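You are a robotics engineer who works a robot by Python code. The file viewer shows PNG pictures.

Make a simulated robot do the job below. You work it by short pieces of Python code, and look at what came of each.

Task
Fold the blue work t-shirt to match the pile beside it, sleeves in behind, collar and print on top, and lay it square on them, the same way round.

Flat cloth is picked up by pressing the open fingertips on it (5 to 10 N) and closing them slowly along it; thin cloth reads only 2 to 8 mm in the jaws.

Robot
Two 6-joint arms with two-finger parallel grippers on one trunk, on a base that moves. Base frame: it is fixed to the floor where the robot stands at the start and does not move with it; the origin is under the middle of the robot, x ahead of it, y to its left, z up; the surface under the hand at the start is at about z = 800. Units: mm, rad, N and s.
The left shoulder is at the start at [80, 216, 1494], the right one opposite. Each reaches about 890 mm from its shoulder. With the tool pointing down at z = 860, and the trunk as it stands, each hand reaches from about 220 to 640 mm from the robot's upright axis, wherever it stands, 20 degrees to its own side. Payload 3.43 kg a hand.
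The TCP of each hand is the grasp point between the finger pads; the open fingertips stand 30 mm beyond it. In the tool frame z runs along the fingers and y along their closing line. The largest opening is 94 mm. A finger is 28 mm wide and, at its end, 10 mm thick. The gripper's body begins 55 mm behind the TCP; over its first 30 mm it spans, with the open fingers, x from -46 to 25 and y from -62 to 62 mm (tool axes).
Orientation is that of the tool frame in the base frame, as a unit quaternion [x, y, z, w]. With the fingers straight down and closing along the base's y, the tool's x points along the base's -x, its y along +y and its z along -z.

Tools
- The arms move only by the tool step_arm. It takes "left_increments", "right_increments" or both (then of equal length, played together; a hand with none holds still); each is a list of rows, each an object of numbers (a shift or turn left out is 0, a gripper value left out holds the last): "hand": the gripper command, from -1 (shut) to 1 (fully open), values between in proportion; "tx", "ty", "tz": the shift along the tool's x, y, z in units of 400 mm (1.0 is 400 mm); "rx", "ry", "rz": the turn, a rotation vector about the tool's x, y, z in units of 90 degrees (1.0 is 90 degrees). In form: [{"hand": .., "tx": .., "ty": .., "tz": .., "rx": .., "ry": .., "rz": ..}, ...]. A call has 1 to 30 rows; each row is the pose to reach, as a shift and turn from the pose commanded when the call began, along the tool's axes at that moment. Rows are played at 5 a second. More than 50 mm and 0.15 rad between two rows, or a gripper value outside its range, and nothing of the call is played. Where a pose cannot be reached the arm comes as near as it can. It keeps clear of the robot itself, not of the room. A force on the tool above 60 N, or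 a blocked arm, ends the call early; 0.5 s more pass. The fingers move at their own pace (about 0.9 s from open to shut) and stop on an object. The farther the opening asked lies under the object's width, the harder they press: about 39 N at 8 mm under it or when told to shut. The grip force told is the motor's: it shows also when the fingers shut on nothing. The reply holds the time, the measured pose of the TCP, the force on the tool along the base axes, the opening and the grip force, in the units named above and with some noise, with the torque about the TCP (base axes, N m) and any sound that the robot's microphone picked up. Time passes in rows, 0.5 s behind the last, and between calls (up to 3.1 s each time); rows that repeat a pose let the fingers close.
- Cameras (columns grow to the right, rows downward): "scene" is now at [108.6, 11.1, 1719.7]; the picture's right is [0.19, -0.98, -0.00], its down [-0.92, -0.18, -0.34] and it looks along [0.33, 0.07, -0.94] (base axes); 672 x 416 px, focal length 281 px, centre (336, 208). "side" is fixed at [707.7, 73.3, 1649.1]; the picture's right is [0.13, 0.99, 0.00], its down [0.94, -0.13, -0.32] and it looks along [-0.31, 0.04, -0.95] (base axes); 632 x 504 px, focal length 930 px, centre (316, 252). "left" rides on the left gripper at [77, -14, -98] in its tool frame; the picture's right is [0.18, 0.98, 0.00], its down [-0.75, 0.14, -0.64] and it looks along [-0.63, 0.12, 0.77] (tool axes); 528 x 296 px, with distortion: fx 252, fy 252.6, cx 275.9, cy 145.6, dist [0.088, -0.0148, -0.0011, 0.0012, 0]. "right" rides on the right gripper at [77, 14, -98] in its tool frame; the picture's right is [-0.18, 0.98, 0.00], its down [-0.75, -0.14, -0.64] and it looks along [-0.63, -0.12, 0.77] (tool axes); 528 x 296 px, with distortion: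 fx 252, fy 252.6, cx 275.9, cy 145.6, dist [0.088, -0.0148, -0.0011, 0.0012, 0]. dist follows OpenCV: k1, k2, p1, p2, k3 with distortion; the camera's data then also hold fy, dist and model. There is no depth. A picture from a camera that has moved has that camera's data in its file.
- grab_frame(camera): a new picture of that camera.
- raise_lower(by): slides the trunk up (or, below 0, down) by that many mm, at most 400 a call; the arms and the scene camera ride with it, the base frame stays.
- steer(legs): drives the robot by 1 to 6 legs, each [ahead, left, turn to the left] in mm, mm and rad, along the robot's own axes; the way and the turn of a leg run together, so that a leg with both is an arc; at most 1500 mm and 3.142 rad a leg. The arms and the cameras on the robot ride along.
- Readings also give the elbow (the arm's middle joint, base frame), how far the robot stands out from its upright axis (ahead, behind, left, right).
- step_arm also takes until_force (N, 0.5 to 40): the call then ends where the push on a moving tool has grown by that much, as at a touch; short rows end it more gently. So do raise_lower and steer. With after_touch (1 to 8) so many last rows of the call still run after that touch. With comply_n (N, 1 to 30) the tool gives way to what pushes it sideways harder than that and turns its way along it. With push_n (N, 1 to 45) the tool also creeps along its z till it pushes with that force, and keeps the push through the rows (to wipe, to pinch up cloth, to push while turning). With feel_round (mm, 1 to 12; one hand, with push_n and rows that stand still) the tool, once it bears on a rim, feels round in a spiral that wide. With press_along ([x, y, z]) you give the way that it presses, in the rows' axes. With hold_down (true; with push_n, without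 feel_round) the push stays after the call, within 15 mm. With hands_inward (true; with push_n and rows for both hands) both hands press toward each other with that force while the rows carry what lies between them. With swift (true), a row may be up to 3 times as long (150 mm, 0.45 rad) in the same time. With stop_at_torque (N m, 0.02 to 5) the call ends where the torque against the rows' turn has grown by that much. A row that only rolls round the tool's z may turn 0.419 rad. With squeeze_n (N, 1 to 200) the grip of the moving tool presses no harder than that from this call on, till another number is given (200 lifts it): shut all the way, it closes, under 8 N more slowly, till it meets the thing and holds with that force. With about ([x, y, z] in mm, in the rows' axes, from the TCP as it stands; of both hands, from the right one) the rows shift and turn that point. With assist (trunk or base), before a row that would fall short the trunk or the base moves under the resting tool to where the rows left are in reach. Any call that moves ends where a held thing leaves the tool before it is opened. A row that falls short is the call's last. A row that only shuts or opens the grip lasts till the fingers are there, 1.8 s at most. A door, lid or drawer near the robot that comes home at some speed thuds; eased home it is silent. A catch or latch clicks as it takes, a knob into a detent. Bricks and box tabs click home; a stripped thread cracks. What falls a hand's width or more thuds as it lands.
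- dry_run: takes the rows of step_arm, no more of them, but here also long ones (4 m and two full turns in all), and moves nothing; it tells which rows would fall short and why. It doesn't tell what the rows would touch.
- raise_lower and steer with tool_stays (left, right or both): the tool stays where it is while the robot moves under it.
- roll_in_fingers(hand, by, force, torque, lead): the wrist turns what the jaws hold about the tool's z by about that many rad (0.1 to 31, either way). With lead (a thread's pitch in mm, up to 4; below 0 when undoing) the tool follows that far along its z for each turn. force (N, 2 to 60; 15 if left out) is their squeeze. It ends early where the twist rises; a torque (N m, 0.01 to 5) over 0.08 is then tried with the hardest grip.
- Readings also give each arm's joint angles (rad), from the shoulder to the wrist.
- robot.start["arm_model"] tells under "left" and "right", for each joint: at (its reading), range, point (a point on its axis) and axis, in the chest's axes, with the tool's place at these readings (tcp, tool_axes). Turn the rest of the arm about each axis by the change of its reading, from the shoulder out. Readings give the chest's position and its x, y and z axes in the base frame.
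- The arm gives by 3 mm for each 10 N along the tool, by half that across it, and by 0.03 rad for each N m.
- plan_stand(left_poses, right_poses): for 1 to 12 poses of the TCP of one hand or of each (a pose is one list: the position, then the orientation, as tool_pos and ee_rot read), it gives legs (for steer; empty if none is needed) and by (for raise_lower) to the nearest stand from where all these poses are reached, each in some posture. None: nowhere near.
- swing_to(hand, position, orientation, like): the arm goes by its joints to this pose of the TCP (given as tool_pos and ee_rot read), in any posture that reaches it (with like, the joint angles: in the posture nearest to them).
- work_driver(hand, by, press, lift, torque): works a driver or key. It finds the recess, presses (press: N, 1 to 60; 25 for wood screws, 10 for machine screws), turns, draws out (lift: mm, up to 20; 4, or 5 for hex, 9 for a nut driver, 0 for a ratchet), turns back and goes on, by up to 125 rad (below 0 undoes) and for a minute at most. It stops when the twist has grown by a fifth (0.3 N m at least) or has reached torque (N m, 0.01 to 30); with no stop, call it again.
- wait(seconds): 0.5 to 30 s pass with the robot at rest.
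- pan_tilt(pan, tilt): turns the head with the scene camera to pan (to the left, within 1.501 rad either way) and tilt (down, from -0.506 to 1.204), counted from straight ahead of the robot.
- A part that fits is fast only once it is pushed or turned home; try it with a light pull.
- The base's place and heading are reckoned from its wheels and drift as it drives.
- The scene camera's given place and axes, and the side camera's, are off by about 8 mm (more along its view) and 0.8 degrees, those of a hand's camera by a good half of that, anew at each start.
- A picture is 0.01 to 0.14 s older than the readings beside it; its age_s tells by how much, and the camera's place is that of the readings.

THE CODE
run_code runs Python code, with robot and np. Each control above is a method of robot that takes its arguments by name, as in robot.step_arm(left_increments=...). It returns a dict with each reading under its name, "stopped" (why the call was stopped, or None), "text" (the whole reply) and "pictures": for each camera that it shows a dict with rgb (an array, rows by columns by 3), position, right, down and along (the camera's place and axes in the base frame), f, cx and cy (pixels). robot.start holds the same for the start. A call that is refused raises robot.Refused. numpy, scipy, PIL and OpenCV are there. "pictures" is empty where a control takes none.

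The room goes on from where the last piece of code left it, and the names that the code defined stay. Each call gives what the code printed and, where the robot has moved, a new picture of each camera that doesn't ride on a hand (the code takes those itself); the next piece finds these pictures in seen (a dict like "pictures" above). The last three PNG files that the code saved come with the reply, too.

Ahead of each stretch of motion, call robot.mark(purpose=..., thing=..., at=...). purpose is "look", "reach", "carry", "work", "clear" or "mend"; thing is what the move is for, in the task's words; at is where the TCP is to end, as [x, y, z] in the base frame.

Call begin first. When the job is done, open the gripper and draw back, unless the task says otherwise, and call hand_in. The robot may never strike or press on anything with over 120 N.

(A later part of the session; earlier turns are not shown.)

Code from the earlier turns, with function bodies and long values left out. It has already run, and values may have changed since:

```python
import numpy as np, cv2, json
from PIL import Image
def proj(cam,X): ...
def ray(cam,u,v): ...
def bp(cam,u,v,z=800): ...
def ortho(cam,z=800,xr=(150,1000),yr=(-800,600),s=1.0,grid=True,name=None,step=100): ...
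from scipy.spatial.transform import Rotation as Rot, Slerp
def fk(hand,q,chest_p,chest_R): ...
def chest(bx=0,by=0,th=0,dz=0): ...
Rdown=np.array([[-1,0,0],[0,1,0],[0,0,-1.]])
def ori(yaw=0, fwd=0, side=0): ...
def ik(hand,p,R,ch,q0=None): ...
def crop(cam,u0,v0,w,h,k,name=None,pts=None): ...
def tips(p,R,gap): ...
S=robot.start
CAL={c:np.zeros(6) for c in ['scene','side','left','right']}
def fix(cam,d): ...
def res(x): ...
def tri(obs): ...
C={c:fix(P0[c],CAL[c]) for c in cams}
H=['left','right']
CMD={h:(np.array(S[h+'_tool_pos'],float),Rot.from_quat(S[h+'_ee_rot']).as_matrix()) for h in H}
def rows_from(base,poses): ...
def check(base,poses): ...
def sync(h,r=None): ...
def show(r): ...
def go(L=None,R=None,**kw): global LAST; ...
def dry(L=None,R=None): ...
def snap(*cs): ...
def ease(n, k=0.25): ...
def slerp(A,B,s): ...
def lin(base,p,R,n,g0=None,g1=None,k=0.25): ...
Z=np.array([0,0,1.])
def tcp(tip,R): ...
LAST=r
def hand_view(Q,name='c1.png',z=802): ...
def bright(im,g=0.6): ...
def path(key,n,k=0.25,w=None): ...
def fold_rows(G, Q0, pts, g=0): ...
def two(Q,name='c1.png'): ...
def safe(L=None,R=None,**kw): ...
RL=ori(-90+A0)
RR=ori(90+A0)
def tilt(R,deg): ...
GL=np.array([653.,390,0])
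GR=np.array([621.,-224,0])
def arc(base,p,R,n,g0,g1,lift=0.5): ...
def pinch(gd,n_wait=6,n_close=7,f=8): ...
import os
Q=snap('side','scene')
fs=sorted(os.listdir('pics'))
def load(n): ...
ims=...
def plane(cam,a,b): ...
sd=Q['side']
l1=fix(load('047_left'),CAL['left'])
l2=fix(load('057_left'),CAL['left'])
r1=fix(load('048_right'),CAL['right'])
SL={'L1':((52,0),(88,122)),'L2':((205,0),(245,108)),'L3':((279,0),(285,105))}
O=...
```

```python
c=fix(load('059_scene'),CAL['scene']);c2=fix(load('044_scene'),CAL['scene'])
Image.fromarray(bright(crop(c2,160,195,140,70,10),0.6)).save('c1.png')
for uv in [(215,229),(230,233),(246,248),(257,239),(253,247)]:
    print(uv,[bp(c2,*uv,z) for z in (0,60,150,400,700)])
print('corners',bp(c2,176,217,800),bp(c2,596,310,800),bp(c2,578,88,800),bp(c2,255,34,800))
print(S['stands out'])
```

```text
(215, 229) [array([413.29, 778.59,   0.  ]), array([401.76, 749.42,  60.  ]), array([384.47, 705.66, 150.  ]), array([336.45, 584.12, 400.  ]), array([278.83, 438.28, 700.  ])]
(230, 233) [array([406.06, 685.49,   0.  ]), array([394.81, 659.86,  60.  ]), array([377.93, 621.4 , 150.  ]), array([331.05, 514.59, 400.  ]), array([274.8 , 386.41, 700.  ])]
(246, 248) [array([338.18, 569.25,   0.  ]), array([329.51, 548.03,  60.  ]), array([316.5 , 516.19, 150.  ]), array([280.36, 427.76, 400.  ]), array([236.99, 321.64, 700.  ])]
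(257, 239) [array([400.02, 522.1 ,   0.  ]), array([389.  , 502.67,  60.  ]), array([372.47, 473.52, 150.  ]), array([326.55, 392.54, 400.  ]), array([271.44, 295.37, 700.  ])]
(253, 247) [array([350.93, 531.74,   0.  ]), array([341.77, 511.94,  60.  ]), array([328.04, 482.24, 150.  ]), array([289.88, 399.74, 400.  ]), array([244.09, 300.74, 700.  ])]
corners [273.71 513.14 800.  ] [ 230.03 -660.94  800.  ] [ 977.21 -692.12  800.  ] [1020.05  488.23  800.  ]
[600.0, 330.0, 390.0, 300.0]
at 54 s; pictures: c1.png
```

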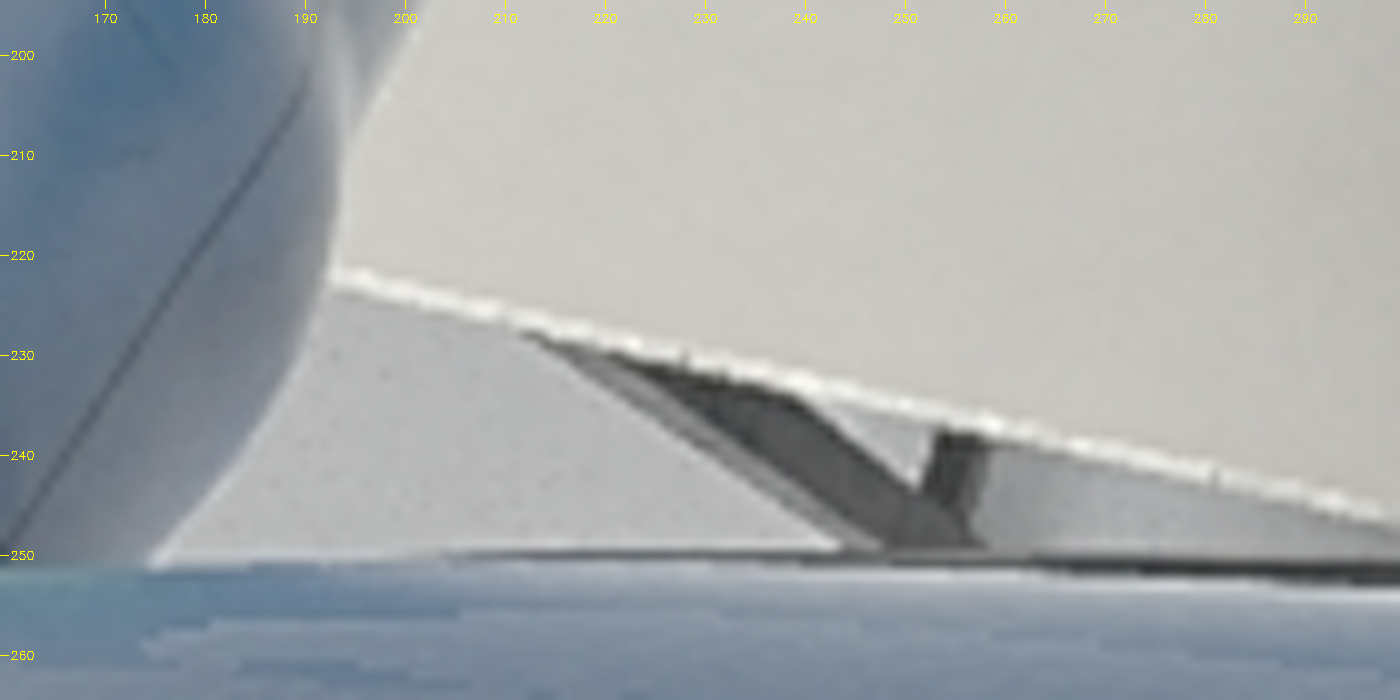

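```python
robot.mark(purpose='clear',thing='blue work t-shirt, let go of far fold',at=[620,360,915])
pts=np.array([(2,10,0,2),(2,10,0,2),(3,12,0,2),(4,18,0,2),(5,32,0,2),(3,52,0,0),(-8,70,0,-8),(-25,80,0,-25)],float)
gs=[14,26,32,34,36,42,50,56]
pr=pts*[1,1,1,-1]+[0,2,0,0]
L=[(p,Q_,g) for (p,Q_,_),g in zip(fold_rows(GL,RL,pts),gs)];R=[(p,Q_,g) for (p,Q_,_),g in zip(fold_rows(GR,RR,pr),gs)]
r=safe(L,R)
Q=snap('left','right','scene','side');two(Q)
ortho(Q['scene'],z=808,xr=(280,780),yr=(-350,520),s=1.8,step=50,name='c2.png')
ortho(Q['side'],z=808,xr=(280,700),yr=(-250,480),s=2,step=50,name='c3.png');
```

```text
[(np.float64(26.0), 0.0), (np.float64(26.0), 0.0)]
every row is in reach
stopped: None t 66.4 trunk [-690.0, 150.0] base [2.2, 0.5, 0.001]
left [624.6, 366.5, 911.6] cmd [626.73 366.34 913.  ] dang 0.001 F [2.4, -1.3, 1.7] gap 56.3 0.1 elbow [306.0, 280.0, 1081.0]
right [594.4, -197.8, 912.2] cmd [ 597.34 -197.73  915.  ] dang 0.001 F [1.9, 0.7, -2.6] gap 56.3 0.0 elbow [270.0, -209.0, 1048.0]
left joints allow a turn about the tool's z of: [1.047, -4.887]
right joints allow a turn about the tool's z of: [4.363, -1.396]
at 66 s; pictures: scene, side, c1.png, c2.png, c3.png
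```

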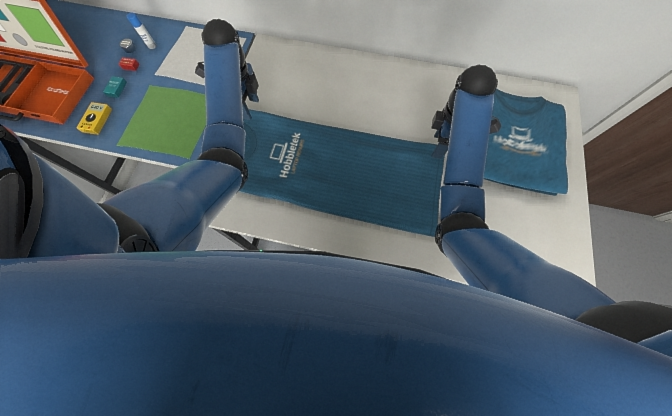

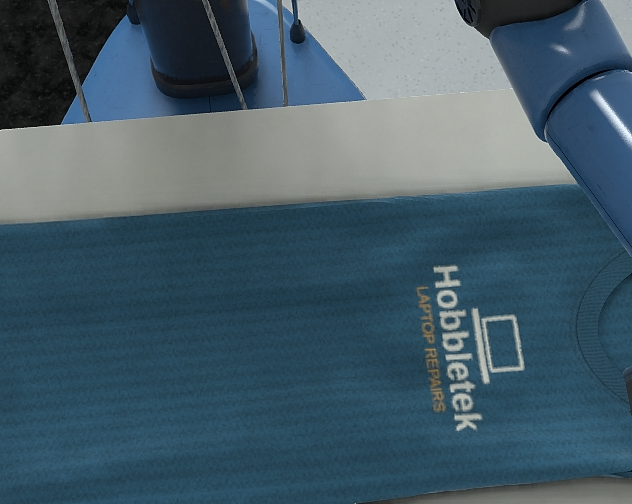

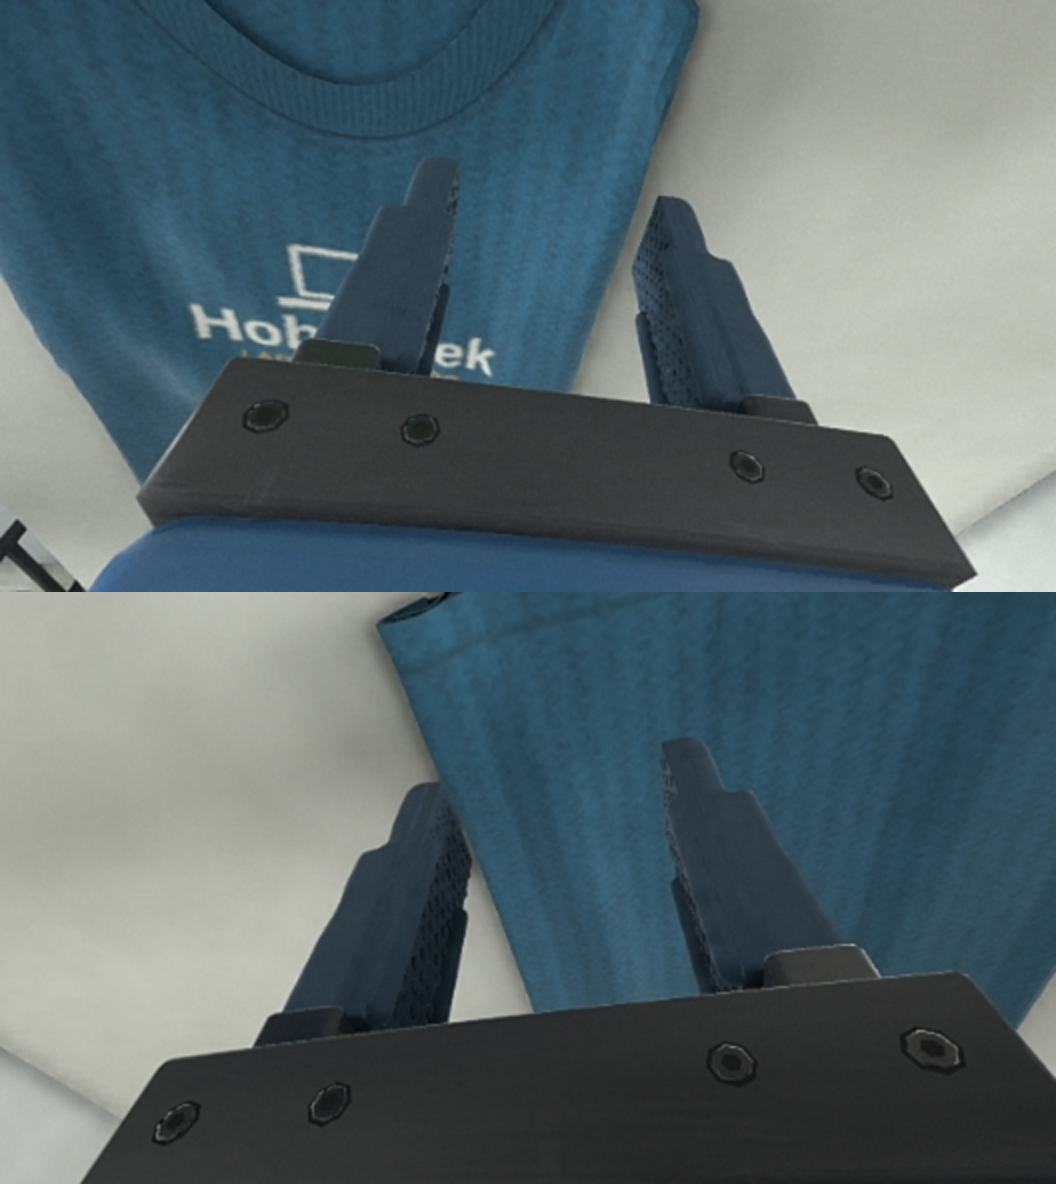

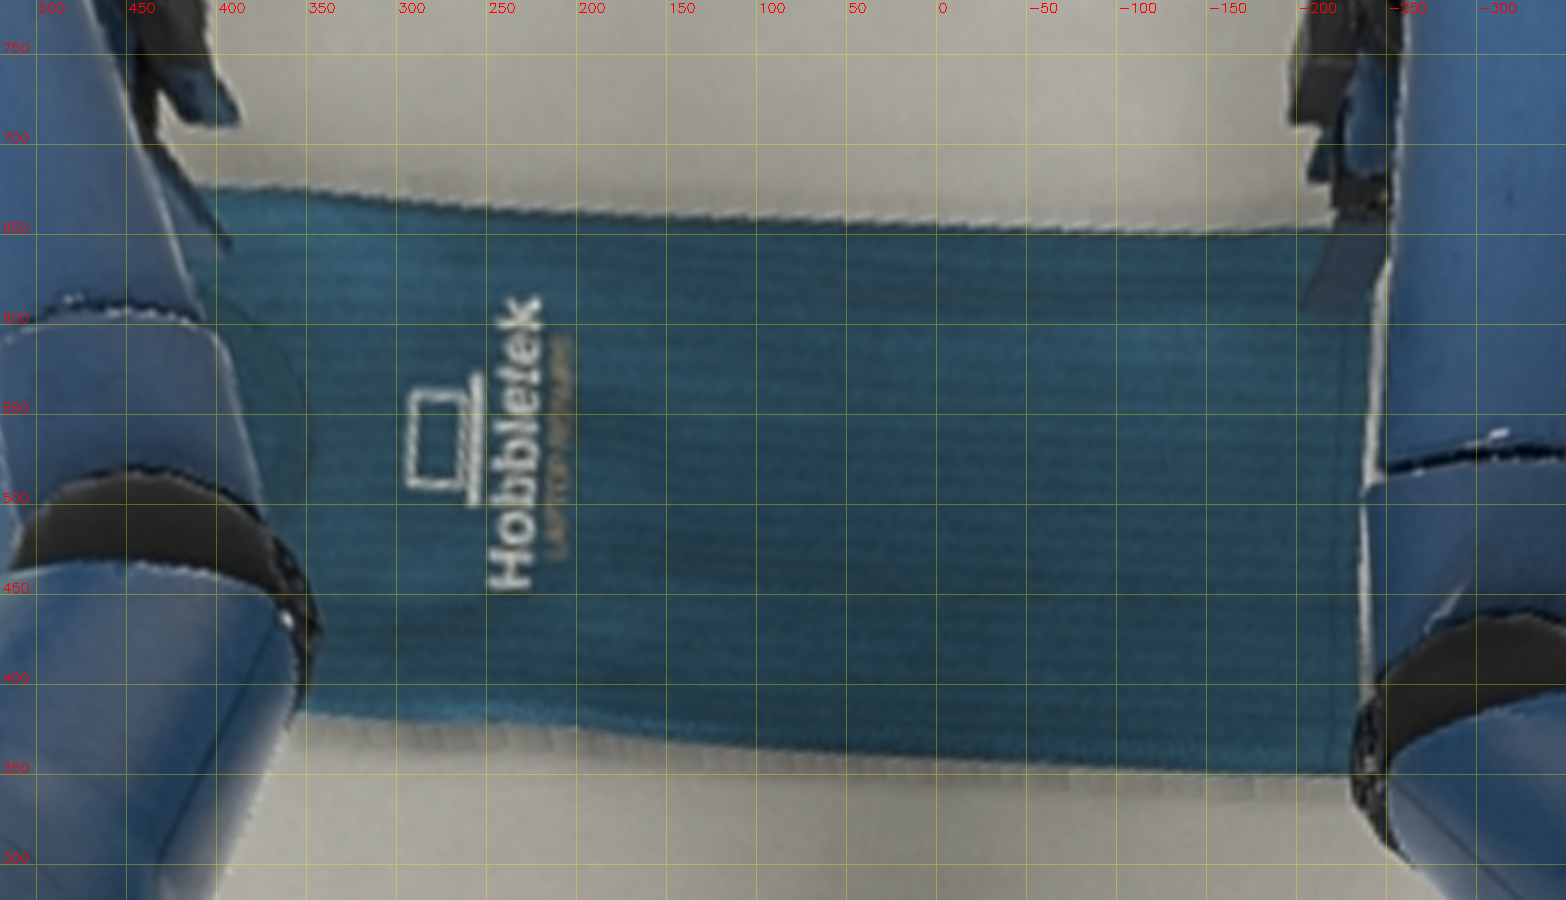

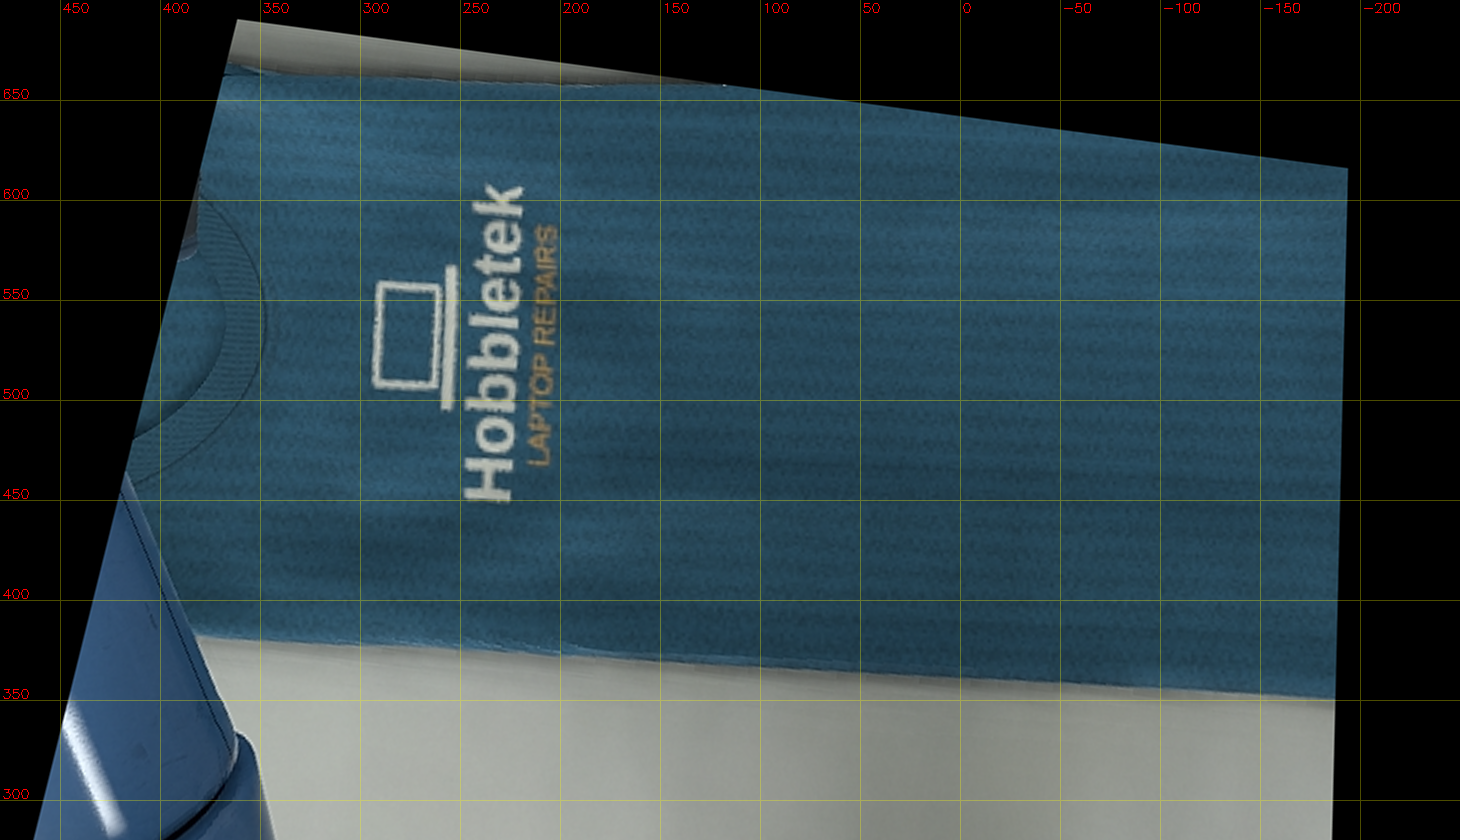

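```python
A0=-2.4
ex=Rot.from_euler('z',A0,degrees=True).apply([1,0,0]);ey=Rot.from_euler('z',A0,degrees=True).apply([0,1,0])
MID=np.array([511.5,101,0]);HS=107.5
def emu(T,bx=2.2,by=0.5,th=0,dz=0):
    # poses as they would stand relative to the robot at another stand, put in today's frame
    Rz=Rot.from_euler('z',-th,degrees=True).as_matrix()
    b0=np.array([LAST['robot x, y, heading'][0],LAST['robot x, y, heading'][1],0]);R0=Rot.from_euler('z',LAST['robot x, y, heading'][2]).as_matrix()
    return [(R0@Rz@(p-np.array([bx,by,dz]))+b0,R0@Rz@Q_,g) for p,Q_,g in T]
def dryt(L,R):
    a={h+'_increments':rows_from(CMD[h],T) for h,T in zip(H,(L,R)) if T is not None}
    return robot.dry_run(**a)['text']
def pair(c,yaw,t,hs=None,inl=0,inr=0,g=0):
    # c: midpoint of the fingertips; yaw of the fold line; t: lean of the fingers toward the print side
    hs=HS if hs is None else hs
    Rz=Rot.from_euler('z',yaw,degrees=True).as_matrix(); out=[]
    for sg,inp in((-1,inl),(1,inr)):
        Q_=Rz@Rot.from_euler('x',t,degrees=True).as_matrix()@Rot.from_euler('y',-inp,degrees=True).as_matrix()@Rdown
        out.append((tcp(np.array(c)+sg*hs*Rz[:,0],Q_),Q_,g))
    return out
for hs in (107.5,95):
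  for dz in (0,-20,-40):
    a,b=pair(MID+Z*850,A0,0,hs,g=70);c,d=pair(MID+Z*805,A0,0,hs,g=70)
    print(hs,dz,dryt(emu([a,c],dz=dz),emu([b,d],dz=dz))[:300])
```

```text
107.5 0 right hand would fall short: row 2 (row 2: the arm is stretched; short by 30.0 mm and 0.0 rad; the last pose is in reach with the trunk moved by -50.0 mm; with assist the robot looks for a place from which the rows are in reach)
107.5 -20 right hand would fall short: row 2 (row 2: the arm is stretched; short by 10.0 mm and 0.0 rad; the last pose is in reach with the trunk moved by -50.0 mm; with assist the robot looks for a place from which the rows are in reach)
107.5 -40 left hand would fall short: row 1 (row 1: joint 5 at its end (1 is at the shoulder); short by 156.0 mm and 0.716 rad; another posture of the arm reaches the last pose; with assist the robot looks for a place from which the rows are in reach)
95 0 right hand would fall short: row 2 (row 2: the arm is stretched; short by 8.0 mm and 0.0 rad; the last pose is in reach with the trunk moved by -150.0 mm; with assist the robot looks for a place from which the rows are in reach)
95 -20 every row is in reach
95 -40 left hand would fall short: row 1 (row 1: joint 5 at its end (1 is at the shoulder); short by 143.0 mm and 0.681 rad; another posture of the arm reaches the last pose; with assist the robot looks for a place from which the rows are in reach)
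at 66 s; pictures: scene, side
```

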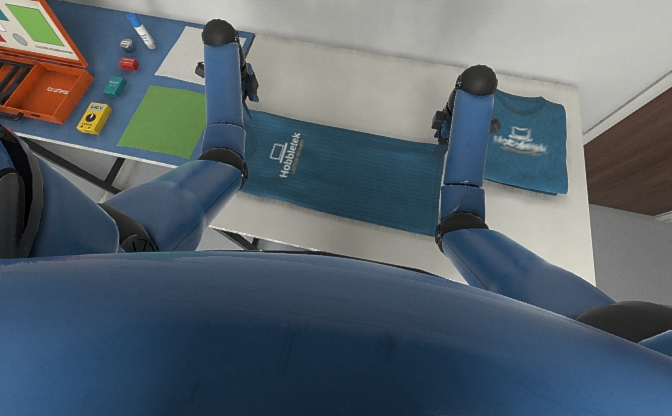

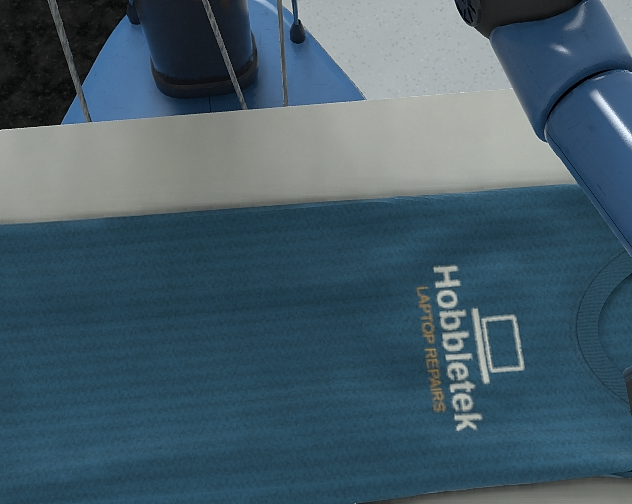

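```python
for rr in (S,LAST):
  for h in H:
    p,Rm,pts=fk(h,rr[h+'_joint angles'],np.array(rr['chest position']),np.array(rr['chest axes']).T)
    Rt=Rot.from_quat(rr[h+'_ee_rot']).as_matrix()
    print(h,np.array(rr[h+'_tool_pos'])-p,Rot.from_matrix(Rt@Rm.T).as_rotvec()*1000,np.array(rr[h+'_elbow'])-pts[3])
def segd(a,b,c,d):
    s=np.linspace(0,1,25)[:,None];A=a+s*(b-a);Bq=c+s*(d-c)
    return np.min(np.linalg.norm(A[:,None]-Bq[None],axis=2))
def evalpair(poses,ch,qs=None):
    qs=qs or [None,None];o=[];ch_=[]
    for i,(h,(p,Q_,_)) in enumerate(zip(H,poses)):
        q,e,pts=ik(h,p-ch[1]@np.array([8,0,-3]),Q_,ch,qs[i]);qs[i]=q;o.append(e)
        ch_.append([pts[1],pts[3],pts[4],pts[5],p-55*Q_[:,2]])
    d=min(segd(ch_[0][i],ch_[0][i+1],ch_[1][j],ch_[1][j+1]) for i in range(4) for j in range(4))
    return o,d,qs
for by,th in [(-150,30),(-200,40),(-250,50),(-280,55)]:
  print('stand',by,th)
  qs=None
  for dz,hh,t in [(-135,2,0),(-135,60,0),(-135,150,20),(-135,250,45),(-135,370,65),(-60,150,0),(-60,250,25),(-60,370,55),(10,250,0),(10,310,20),(10,370,35)]:
    o,d,qs=evalpair(pair(MID+Z*(803+hh),A0,t),chest(2,by,np.radians(th),dz),qs)
    print('  ',dz,hh,t,np.round(o),round(d),qs[0],qs[1])
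```

```text
left [13.19  0.43 -4.34] [-0.33 12.23  0.21] [ 0.01  0.18 -0.39]
right [12.74  0.36 -5.66] [ 0.73 12.06  0.8 ] [-0.13  0.14  0.08]
left [13.05 -0.77 -6.81] [-0.85 13.17 -0.86] [ 1.83 -0.03  0.37]
right [12.36  0.3  -6.53] [-0.43 12.93  0.12] [ 1.13  0.02 -0.67]
stand -150 30
   -135 2 0 [0. 0.] 152 [-0.46  0.23  0.    1.55  0.   -1.78 -0.1 ] [-0.21  0.75  0.    0.7   0.   -1.45  0.77]
   -135 60 0 [0. 0.] 150 [-0.46  0.26  0.    1.69  0.   -1.95 -0.1 ] [-0.21  0.71  0.    0.95  0.   -1.66  0.77]
   -135 150 20 [30.  0.] 153 [-0.65  0.26  0.    1.88 -0.43 -2.01 -0.14] [-0.1   0.58  0.    1.44  0.28 -1.78  0.76]
   -135 250 45 [44.  0.] 158 [-0.85  0.33  0.    1.9  -1.03 -2.01 -0.36] [ 0.04  0.51  0.    1.71  0.67 -1.72  0.8 ]
   -135 370 65 [28.  0.] 160 [-0.94  0.49  0.    1.89 -1.51 -2.01 -0.7 ] [ 0.13  0.54  0.    1.85  0.96 -1.62  0.91]
   -60 150 0 [0. 0.] 150 [-0.46  0.27  0.    1.73  0.   -1.99 -0.1 ] [-0.21  0.71  0.    1.    0.   -1.71  0.77]
   -60 250 25 [38.  0.] 155 [-0.7   0.27  0.    1.91 -0.55 -2.01 -0.18] [-0.07  0.56  0.    1.52  0.36 -1.79  0.77]
   -60 370 55 [39.  0.] 162 [-0.9   0.38  0.    1.89 -1.26 -2.01 -0.49] [ 0.09  0.5   0.    1.78  0.82 -1.66  0.83]
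   10 250 0 [15.  0.] 154 [-0.46  0.26  0.    1.8   0.   -2.01 -0.1 ] [-0.21  0.72  0.    1.08  0.   -1.8   0.77]
   10 310 20 [38.  0.] 156 [-0.66  0.26  0.    1.91 -0.44 -2.01 -0.16] [-0.1   0.59  0.    1.46  0.28 -1.82  0.77]
   10 370 35 [49.  0.] 160 [-0.79  0.3   0.    1.94 -0.81 -2.01 -0.29] [-0.01  0.55  0.    1.65  0.51 -1.79  0.8 ]
stand -200 40
   -135 2 0 [0. 0.] 158 [-0.52  0.36  0.    1.36  0.   -1.72 -0.22] [-0.08  0.72  0.    0.75  0.   -1.47  0.82]
   -135 60 0 [0. 0.] 157 [-0.52  0.38  0.    1.51  0.   -1.89 -0.22] [-0.08  0.69  0.    0.99  0.   -1.68  0.82]
   -135 150 20 [12.  0.] 156 [-0.69  0.39  0.    1.71 -0.4  -2.01 -0.25] [ 0.02  0.55  0.    1.47  0.27 -1.79  0.81]
   -135 250 45 [20.  0.] 161 [-0.87  0.44  0.    1.77 -0.96 -2.01 -0.42] [ 0.16  0.48  0.    1.76  0.64 -1.71  0.85]
   -135 370 65 [4. 0.] 167 [-0.97  0.58  0.    1.77 -1.4  -2.01 -0.69] [ 0.25  0.51  0.    1.91  0.93 -1.61  0.95]
   -60 150 0 [0. 0.] 157 [-0.52  0.39  0.    1.54  0.   -1.93 -0.22] [-0.08  0.69  0.    1.03  0.   -1.73  0.82]
   -60 250 25 [19.  0.] 158 [-0.73  0.4   0.    1.75 -0.52 -2.01 -0.28] [ 0.05  0.54  0.    1.56  0.34 -1.79  0.82]
   -60 370 55 [14.  0.] 165 [-0.93  0.48  0.    1.77 -1.17 -2.01 -0.52] [ 0.21  0.47  0.    1.83  0.79 -1.64  0.87]
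   10 250 0 [2. 0.] 158 [-0.52  0.41  0.    1.6   0.   -2.01 -0.22] [-0.08  0.7   0.    1.11  0.   -1.81  0.82]
   10 310 20 [20.  0.] 158 [-0.69  0.4   0.    1.74 -0.41 -2.01 -0.26] [ 0.02  0.57  0.    1.5   0.27 -1.82  0.82]
   10 370 35 [27.  0.] 162 [-0.81  0.42  0.    1.79 -0.76 -2.01 -0.37] [ 0.11  0.52  0.    1.69  0.49 -1.79  0.85]
stand -250 50
   -135 2 0 [0. 0.] 163 [-0.58  0.53  0.    1.09  0.   -1.62 -0.33] [ 0.06  0.71  0.    0.77  0.   -1.48  0.86]
   -135 60 0 [0. 0.] 163 [-0.58  0.53  0.    1.26  0.   -1.8  -0.33] [ 0.06  0.68  0.    1.    0.   -1.69  0.86]
   -135 150 20 [0. 0.] 160 [-0.73  0.53  0.    1.52 -0.37 -1.96 -0.34] [ 0.16  0.54  0.    1.49  0.26 -1.78  0.84]
   -135 250 45 [0. 0.] 165 [-0.9   0.56  0.    1.62 -0.88 -1.98 -0.46] [ 0.29  0.46  0.    1.79  0.62 -1.7   0.88]
   -135 370 65 [0. 0.] 169 [-0.99  0.64  0.    1.67 -1.28 -1.91 -0.67] [ 0.38  0.5   0.    1.94  0.9  -1.59  0.98]
   -60 150 0 [0. 0.] 163 [-0.58  0.54  0.    1.3   0.   -1.84 -0.33] [ 0.06  0.68  0.    1.05  0.   -1.73  0.86]
   -60 250 25 [0. 0.] 162 [-0.77  0.54  0.    1.56 -0.47 -1.99 -0.36] [ 0.19  0.53  0.    1.58  0.33 -1.79  0.85]
   -60 370 55 [0. 0.] 168 [-0.95  0.58  0.    1.64 -1.08 -1.95 -0.53] [ 0.34  0.45  0.    1.86  0.76 -1.63  0.9 ]
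   10 250 0 [0. 0.] 163 [-0.58  0.56  0.    1.37  0.   -1.92 -0.33] [ 0.06  0.69  0.    1.12  0.   -1.82  0.86]
   10 310 20 [0. 0.] 162 [-0.73  0.54  0.    1.54 -0.38 -1.99 -0.35] [ 0.16  0.56  0.    1.52  0.26 -1.82  0.85]
   10 370 35 [2. 0.] 165 [-0.84  0.56  0.    1.62 -0.69 -2.01 -0.43] [ 0.24  0.51  0.    1.71  0.48 -1.79  0.88]
stand -280 55
   -135 2 0 [0. 0.] 166 [-0.61  0.64  0.    0.89  0.   -1.54 -0.39] [ 0.13  0.73  0.    0.73  0.   -1.46  0.88]
   -135 60 0 [0. 0.] 165 [-0.61  0.63  0.    1.1   0.   -1.73 -0.39] [ 0.13  0.7   0.    0.97  0.   -1.67  0.88]
   -135 150 20 [0. 0.] 163 [-0.75  0.59  0.    1.41 -0.36 -1.89 -0.38] [ 0.23  0.55  0.    1.48  0.25 -1.77  0.86]
   -135 250 45 [0. 0.] 168 [-0.91  0.6   0.    1.54 -0.84 -1.91 -0.48] [ 0.36  0.46  0.    1.79  0.61 -1.68  0.89]
   -135 370 65 [0. 0.] 172 [-1.    0.67  0.    1.6  -1.23 -1.85 -0.66] [ 0.44  0.5   0.    1.94  0.88 -1.58  0.99]
   -60 150 0 [0. 0.] 165 [-0.61  0.63  0.    1.14  0.   -1.77 -0.39] [ 0.13  0.7   0.    1.02  0.   -1.72  0.88]
   -60 250 25 [0. 0.] 164 [-0.79  0.6   0.    1.45 -0.45 -1.92 -0.4 ] [ 0.25  0.53  0.    1.57  0.32 -1.78  0.87]
   -60 370 55 [0. 0.] 170 [-0.96  0.62  0.    1.56 -1.03 -1.88 -0.54] [ 0.4   0.45  0.    1.86  0.74 -1.62  0.91]
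   10 250 0 [0. 0.] 165 [-0.61  0.65  0.    1.21  0.   -1.86 -0.39] [ 0.13  0.71  0.    1.1   0.   -1.81  0.88]
   10 310 20 [0. 0.] 164 [-0.75  0.61  0.    1.43 -0.36 -1.92 -0.4 ] [ 0.23  0.57  0.    1.5   0.25 -1.81  0.87]
   10 370 35 [0. 0.] 168 [-0.85  0.61  0.    1.52 -0.66 -1.95 -0.46] [ 0.31  0.51  0.    1.71  0.47 -1.77  0.9 ]
at 66 s; pictures: none, as the robot has not moved
```

```python
def evalpair(poses,ch,qs=None):
    qs=qs or [None,None];o=[];ch_=[]
    Rf=ch[1]@Rot.from_euler('y',-0.0125).as_matrix()@ch[1].T
    for i,(h,(p,Q_,_)) in enumerate(zip(H,poses)):
        q,e,pts=ik(h,p-ch[1]@np.array([13,0,-5.5]),Rf@Q_,ch,qs[i]);qs[i]=q;o.append(e)
        ch_.append([pts[1],pts[3],pts[4],pts[5],p-55*Q_[:,2]])
    d=min(segd(ch_[0][i],ch_[0][i+1],ch_[1][j],ch_[1][j+1]) for i in range(4) for j in range(4))
    return o,d,qs
cs=fix(load('103_scene'),CAL['scene']); c0=C['scene']
Image.fromarray(np.hstack([crop(cs,460,80,120,125,7),ortho(cs,z=830,xr=(500,937.5),yr=(-660,-260),s=2,step=50)[:875]])).save('c1.png')
rr=fix(load('110_right'),CAL['right'])
PC=np.array([542,-459,0]);PA=-3
def placekey(PC,PA):
    e=Rot.from_euler('z',PA,degrees=True).apply([1,0,0])
    return [pair(PC+e*d+Z*(832+hh),PA-90,t) for d,hh,t in [(330,360,68),(365,325,68),(300,270,65),(160,140,58),(25,22,50),(-20,60,50)]]
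for bx,by,th in [(2,-260,-8),(2,-300,-8),(2,-320,-5),(2,-320,-8),(20,-320,-8)]:
    qs=None;print(bx,by,th)
    K=placekey(PC,PA)
    for ps in K:
        o,d,qs=evalpair(ps,chest(bx,by,np.radians(th),-135),qs);print('  ',np.round(o),round(d),qs[0],qs[1])
    mid=pair(np.array([620,by-80,1100]),th-90,50)
    print(dryt(emu([mid[0]]+[k[0] for k in K],bx,by,th),emu([mid[1]]+[k[1] for k in K],bx,by,th))[:400])
```

```text
2 -260 -8
   [0. 0.] 214 [-0.37  0.94  0.    1.1  -0.53 -0.95 -1.07] [ 0.01  0.87  0.    1.24  0.11 -0.91  1.47]
   [0. 0.] 214 [-0.34  1.03  0.    0.8  -0.6  -0.76 -0.94] [-0.    0.94  0.    0.97  0.12 -0.72  1.45]
   [0. 0.] 214 [-0.39  0.78  0.    1.15 -0.55 -0.91 -1.  ] [ 0.01  0.7   0.    1.3   0.12 -0.86  1.45]
   [0. 0.] 214 [-0.51  0.38  0.    1.51 -0.59 -1.03 -0.9 ] [ 0.04  0.27  0.    1.67  0.13 -0.93  1.43]
   [0. 0.] 212 [-0.67  0.1   0.    1.61 -0.65 -1.08 -0.69] [ 0.08 -0.08  0.    1.81  0.17 -0.86  1.35]
   [0. 0.] 211 [-0.76  0.02  0.    1.82 -0.66 -1.24 -0.7 ] [ 0.11 -0.19  0.    2.04  0.18 -0.98  1.34]
every row is in reach
2 -300 -8
   [0. 0.] 215 [-0.31  0.88  0.    1.22 -0.45 -0.97 -1.16] [-0.06  0.85  0.    1.27  0.03 -0.92  1.54]
   [0. 0.] 215 [-0.29  0.95  0.    0.96 -0.49 -0.8  -1.07] [-0.06  0.93  0.    1.    0.03 -0.73  1.54]
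   [0. 0.] 215 [-0.33  0.72  0.    1.26 -0.47 -0.93 -1.09] [-0.06  0.69  0.    1.32  0.03 -0.86  1.54]
   [0. 0.] 215 [-0.44  0.32  0.    1.6  -0.52 -1.03 -0.99] [-0.05  0.25  0.    1.69  0.04 -0.92  1.53]
   [0. 0.] 215 [-0.6   0.02  0.    1.7  -0.6  -1.05 -0.77] [-0.04 -0.1   0.    1.83  0.05 -0.85  1.51]
   [0. 0.] 215 [-0.68 -0.06  0.    1.91 -0.61 -1.2  -0.77] [-0.03 -0.21  0.    2.06  0.05 -0.96  1.51]
every row is in reach
2 -320 -5
   [0. 0.] 215 [-0.33  0.89  0.    1.2  -0.42 -0.95 -1.18] [-0.04  0.82  0.    1.34 -0.   -0.96  1.57]
   [0. 0.] 215 [-0.31  0.97  0.    0.93 -0.47 -0.77 -1.09] [-0.04  0.88  0.    1.09 -0.   -0.78  1.57]
   [0. 0.] 215 [-0.35  0.73  0.    1.24 -0.45 -0.91 -1.12] [-0.04  0.65  0.    1.39 -0.   -0.89  1.57]
   [0. 0.] 215 [-0.45  0.32  0.    1.6  -0.49 -1.01 -1.02] [-0.04  0.22  0.    1.74 -0.   -0.94  1.57]
   [0. 0.] 215 [-0.6   0.02  0.    1.71 -0.57 -1.02 -0.81] [-0.04 -0.14  0.    1.87 -0.   -0.85  1.58]
   [0. 0.] 215 [-0.68 -0.07  0.    1.92 -0.58 -1.17 -0.82] [-0.04 -0.25  0.    2.09 -0.   -0.95  1.58]
every row is in reach
2 -320 -8
   [0. 0.] 215 [-0.28  0.85  0.    1.27 -0.41 -0.99 -1.2 ] [-0.1   0.85  0.    1.28 -0.01 -0.93  1.58]
   [0. 0.] 215 [-0.26  0.92  0.    1.02 -0.45 -0.81 -1.12] [-0.1   0.92  0.    1.01 -0.01 -0.74  1.58]
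   [0. 0.] 215 [-0.29  0.69  0.    1.31 -0.43 -0.94 -1.14] [-0.1   0.69  0.    1.33 -0.01 -0.87  1.58]
   [0. 0.] 215 [-0.4   0.29  0.    1.64 -0.49 -1.02 -1.03] [-0.1   0.25  0.    1.7  -0.01 -0.92  1.58]
   [0. 0.] 215 [-0.55 -0.02  0.    1.74 -0.57 -1.03 -0.81] [-0.1  -0.1   0.    1.84 -0.02 -0.85  1.59]
   [0. 0.] 215 [-0.64 -0.1   0.    1.95 -0.59 -1.18 -0.81] [-0.11 -0.22  0.    2.06 -0.02 -0.96  1.59]
every row is in reach
20 -320 -8
   [0. 0.] 215 [-0.29  0.81  0.    1.36 -0.41 -1.03 -1.21] [-0.1   0.8   0.    1.37 -0.01 -0.98  1.58]
   [0. 0.] 215 [-0.27  0.86  0.    1.14 -0.44 -0.87 -1.14] [-0.09  0.86  0.    1.14 -0.01 -0.8   1.58]
   [0. 0.] 215 [-0.31  0.65  0.    1.4  -0.44 -0.98 -1.14] [-0.1   0.64  0.    1.42 -0.01 -0.91  1.58]
   [0. 0.] 215 [-0.42  0.25  0.    1.7  -0.5  -1.04 -1.02] [-0.1   0.2   0.    1.76 -0.01 -0.94  1.58]
   [0. 0.] 215 [-0.59 -0.05  0.    1.78 -0.59 -1.05 -0.78] [-0.1  -0.15  0.    1.88 -0.02 -0.84  1.59]
   [0. 0.] 215 [-0.68 -0.14  0.    1.99 -0.61 -1.2  -0.77] [-0.1  -0.27  0.    2.1  -0.02 -0.95  1.59]
every row is in reach
at 66 s; pictures: scene, side, c1.png
```

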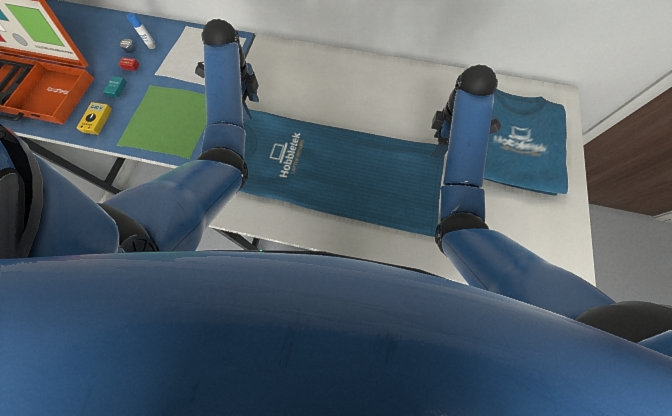

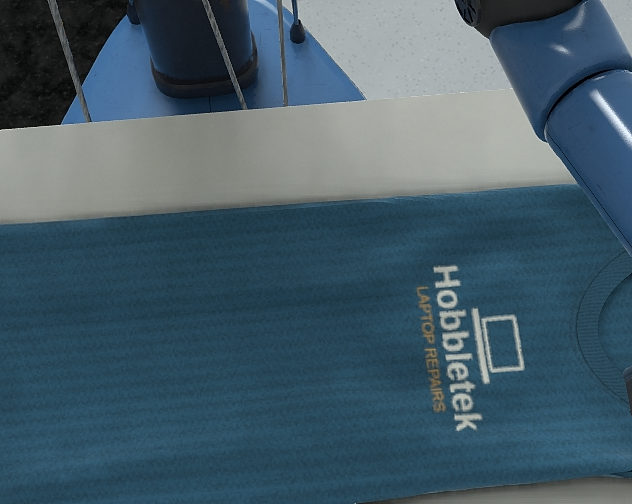

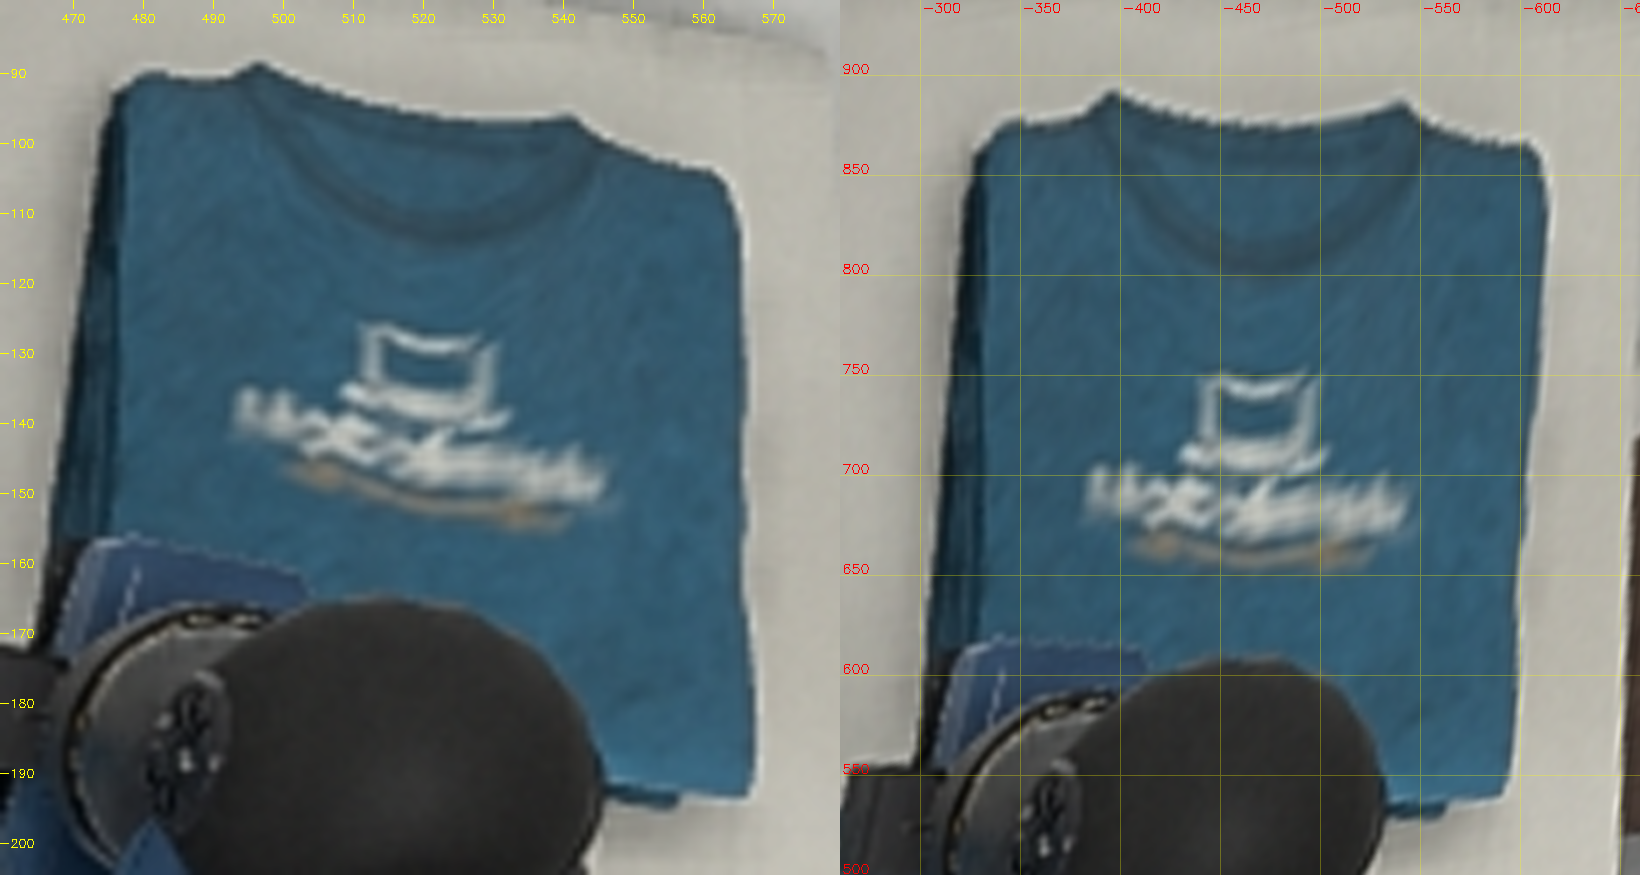

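```python
BX,BY,TH=2.2,-260,52
hl,hr=pair(MID+Z*846,A0,0,g=72)
hr_now=emu([(hr[0]+Z*25,hr[1],72)],BX,BY,TH)[0]
print(hl[0],hr_now[0])
K=[pair(MID+Z*(803+hh),A0,t) for hh,t in [(43,0),(2,0),(60,0),(150,20),(250,45),(370,65)]]
# each arm on its own, as it would move at the new stand
print('L',dryt(emu([k[0] for k in K],BX,BY,TH),emu([k[1] for k in K],BX,BY,TH))[:400])
robot.mark(purpose='reach',thing='blue work t-shirt, middle fold line',at=list(MID-HS*ex+Z*838))
L=[]
for s in ease(17):
    p=CMD['left'][0]+s*(hl[0]-CMD['left'][0]); L.append((p,slerp(CMD['left'][1],hl[1],s),56+16*s))
# the right wrist turns from +87 to -54 degrees through 0
R=[(CMD['right'][0]+s*(hr_now[0]-CMD['right'][0]),ori(87+s*(A0-TH+0.06-87)),56+16*s) for s in ease(22,0.2)]
L=[(CMD['left'][0]+s*(hl[0]-CMD['left'][0]),slerp(CMD['left'][1],hl[1],s),56+16*s) for s in ease(22,0.2)]
print(Rot.from_matrix(R[-1][1].T@hr_now[1]).magnitude())
r=safe(L,R)
```

```text
[404.09 105.5  876.  ] [ 663.07 -265.33  901.  ]
L left hand would fall short: row 6 (row 6: the arm would meet the robot's body; short by 31.0 mm and 0.105 rad; no clear posture reaches the last pose from here; it does with the base -100.0 mm ahead and 0.0 to the left; it does with the tool turned by [-0.175, 0.105, -0.175] rad about the base axes; with assist the robot looks for a place from which the rows are in reach)
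4.719755119643689e-05
[(np.float64(18.6), 0.085), (np.float64(5.1), 0.133)]
every row is in reach
stopped: None t 72.1 trunk [-690.0, 150.0] base [2.2, 0.5, 0.001]
left [402.3, 105.5, 874.3] cmd [404.09 105.5  876.  ] dang 0.004 F [1.6, 1.7, 0.9] gap 72.3 0.0 elbow [99.0, 209.0, 995.0]
right [660.5, -265.1, 897.6] cmd [ 663.07 -265.33  901.  ] dang 0.007 F [2.1, 2.1, -0.2] gap 73.3 0.0 elbow [328.1, -238.0, 1093.0]
left joints allow a turn about the tool's z of: [3.142, -2.618]
right joints allow a turn about the tool's z of: [2.094, -3.84]
at 72 s; pictures: scene, side
```

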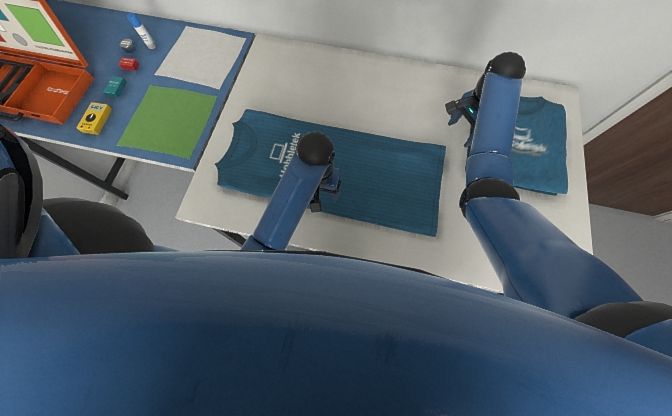

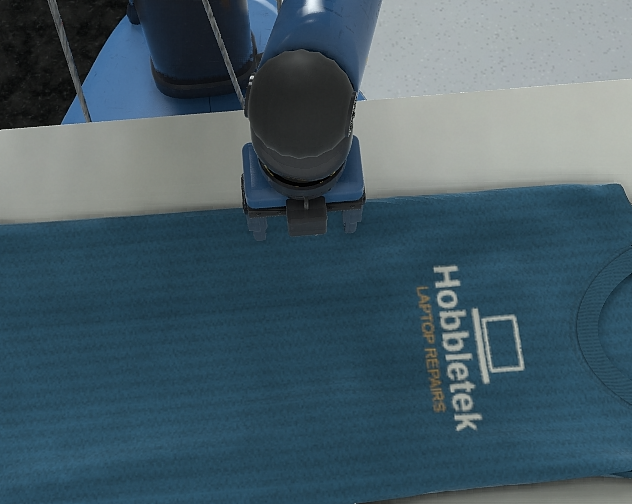

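```python
Q=snap('scene','left','right','side');Qpre=Q
ortho(Q['scene'],z=807,xr=(280,780),yr=(-350,520),s=1.8,step=50,name='c2.png')
two(Q)
def liftkey(key): return [pair(MID+np.array([dx,dy,803+hh]),A0+yw,t) for dx,dy,hh,yw,t in key]
for key in [[(0,0,2,0,0),(0,0,80,0,3),(0,10,160,0,20),(5,25,240,-3,38),(25,45,310,-12,52),(70,70,370,-26,62),(140,90,385,-33,66)],
            [(0,0,2,0,0),(0,10,80,0,3),(0,30,160,0,20),(0,55,240,0,38),(5,80,310,-4,50),(40,100,370,-18,62),(130,110,385,-33,66)]]:
    K=liftkey(key);qs=None
    for ps in K:
        o,d,qs=evalpair(ps,chest(BX,BY,np.radians(TH),-135),qs);print('  ',np.round(o),round(d),qs[0],qs[1])
    print(dryt(emu([k[0] for k in K],BX,BY,TH),emu([k[1] for k in K],BX,BY,TH))[:400])
```

```text
[0. 0.] 163 [-0.61  0.54  0.    1.07 -0.01 -1.61 -0.34] [ 0.09  0.67  0.    0.85  0.   -1.51  0.86]
   [0. 0.] 162 [-0.63  0.54  0.    1.32 -0.06 -1.83 -0.34] [ 0.1   0.63  0.    1.17  0.04 -1.75  0.85]
   [0. 0.] 164 [-0.73  0.55  0.    1.52 -0.38 -1.95 -0.38] [ 0.18  0.55  0.    1.52  0.26 -1.8   0.86]
   [0. 0.] 175 [-0.82  0.58  0.    1.62 -0.72 -1.94 -0.54] [ 0.25  0.51  0.    1.74  0.48 -1.73  0.95]
   [0. 0.] 193 [-0.81  0.6   0.    1.69 -0.86 -1.76 -0.76] [ 0.29  0.49  0.    1.89  0.54 -1.59  1.11]
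   [0. 0.] 208 [-0.72  0.66  0.    1.67 -0.76 -1.48 -0.97] [ 0.27  0.51  0.    1.97  0.39 -1.43  1.3 ]
   [0. 0.] 210 [-0.67  0.8   0.    1.39 -0.69 -1.23 -0.97] [ 0.29  0.59  0.    1.81  0.32 -1.27  1.34]
every row is in reach
   [0. 0.] 163 [-0.61  0.54  0.    1.07 -0.01 -1.61 -0.34] [ 0.09  0.67  0.    0.85  0.   -1.51  0.86]
   [0. 0.] 164 [-0.61  0.55  0.    1.3  -0.06 -1.83 -0.35] [ 0.09  0.65  0.    1.13  0.04 -1.73  0.87]
   [0. 0.] 166 [-0.7   0.56  0.    1.5  -0.37 -1.94 -0.41] [ 0.15  0.59  0.    1.45  0.25 -1.77  0.88]
   [0. 0.] 173 [-0.77  0.59  0.    1.6  -0.72 -1.94 -0.53] [ 0.2   0.57  0.    1.64  0.47 -1.69  0.93]
   [0. 0.] 186 [-0.77  0.62  0.    1.67 -0.89 -1.85 -0.7 ] [ 0.21  0.58  0.    1.75  0.56 -1.6   1.04]
   [0. 0.] 203 [-0.71  0.64  0.    1.71 -0.85 -1.56 -0.92] [ 0.22  0.55  0.    1.89  0.47 -1.42  1.23]
   [0. 0.] 211 [-0.63  0.79  0.    1.41 -0.66 -1.22 -1.  ] [ 0.24  0.6   0.    1.8   0.28 -1.25  1.37]
every row is in reach
at 72 s; pictures: scene, side, c2.png, c1.png
```

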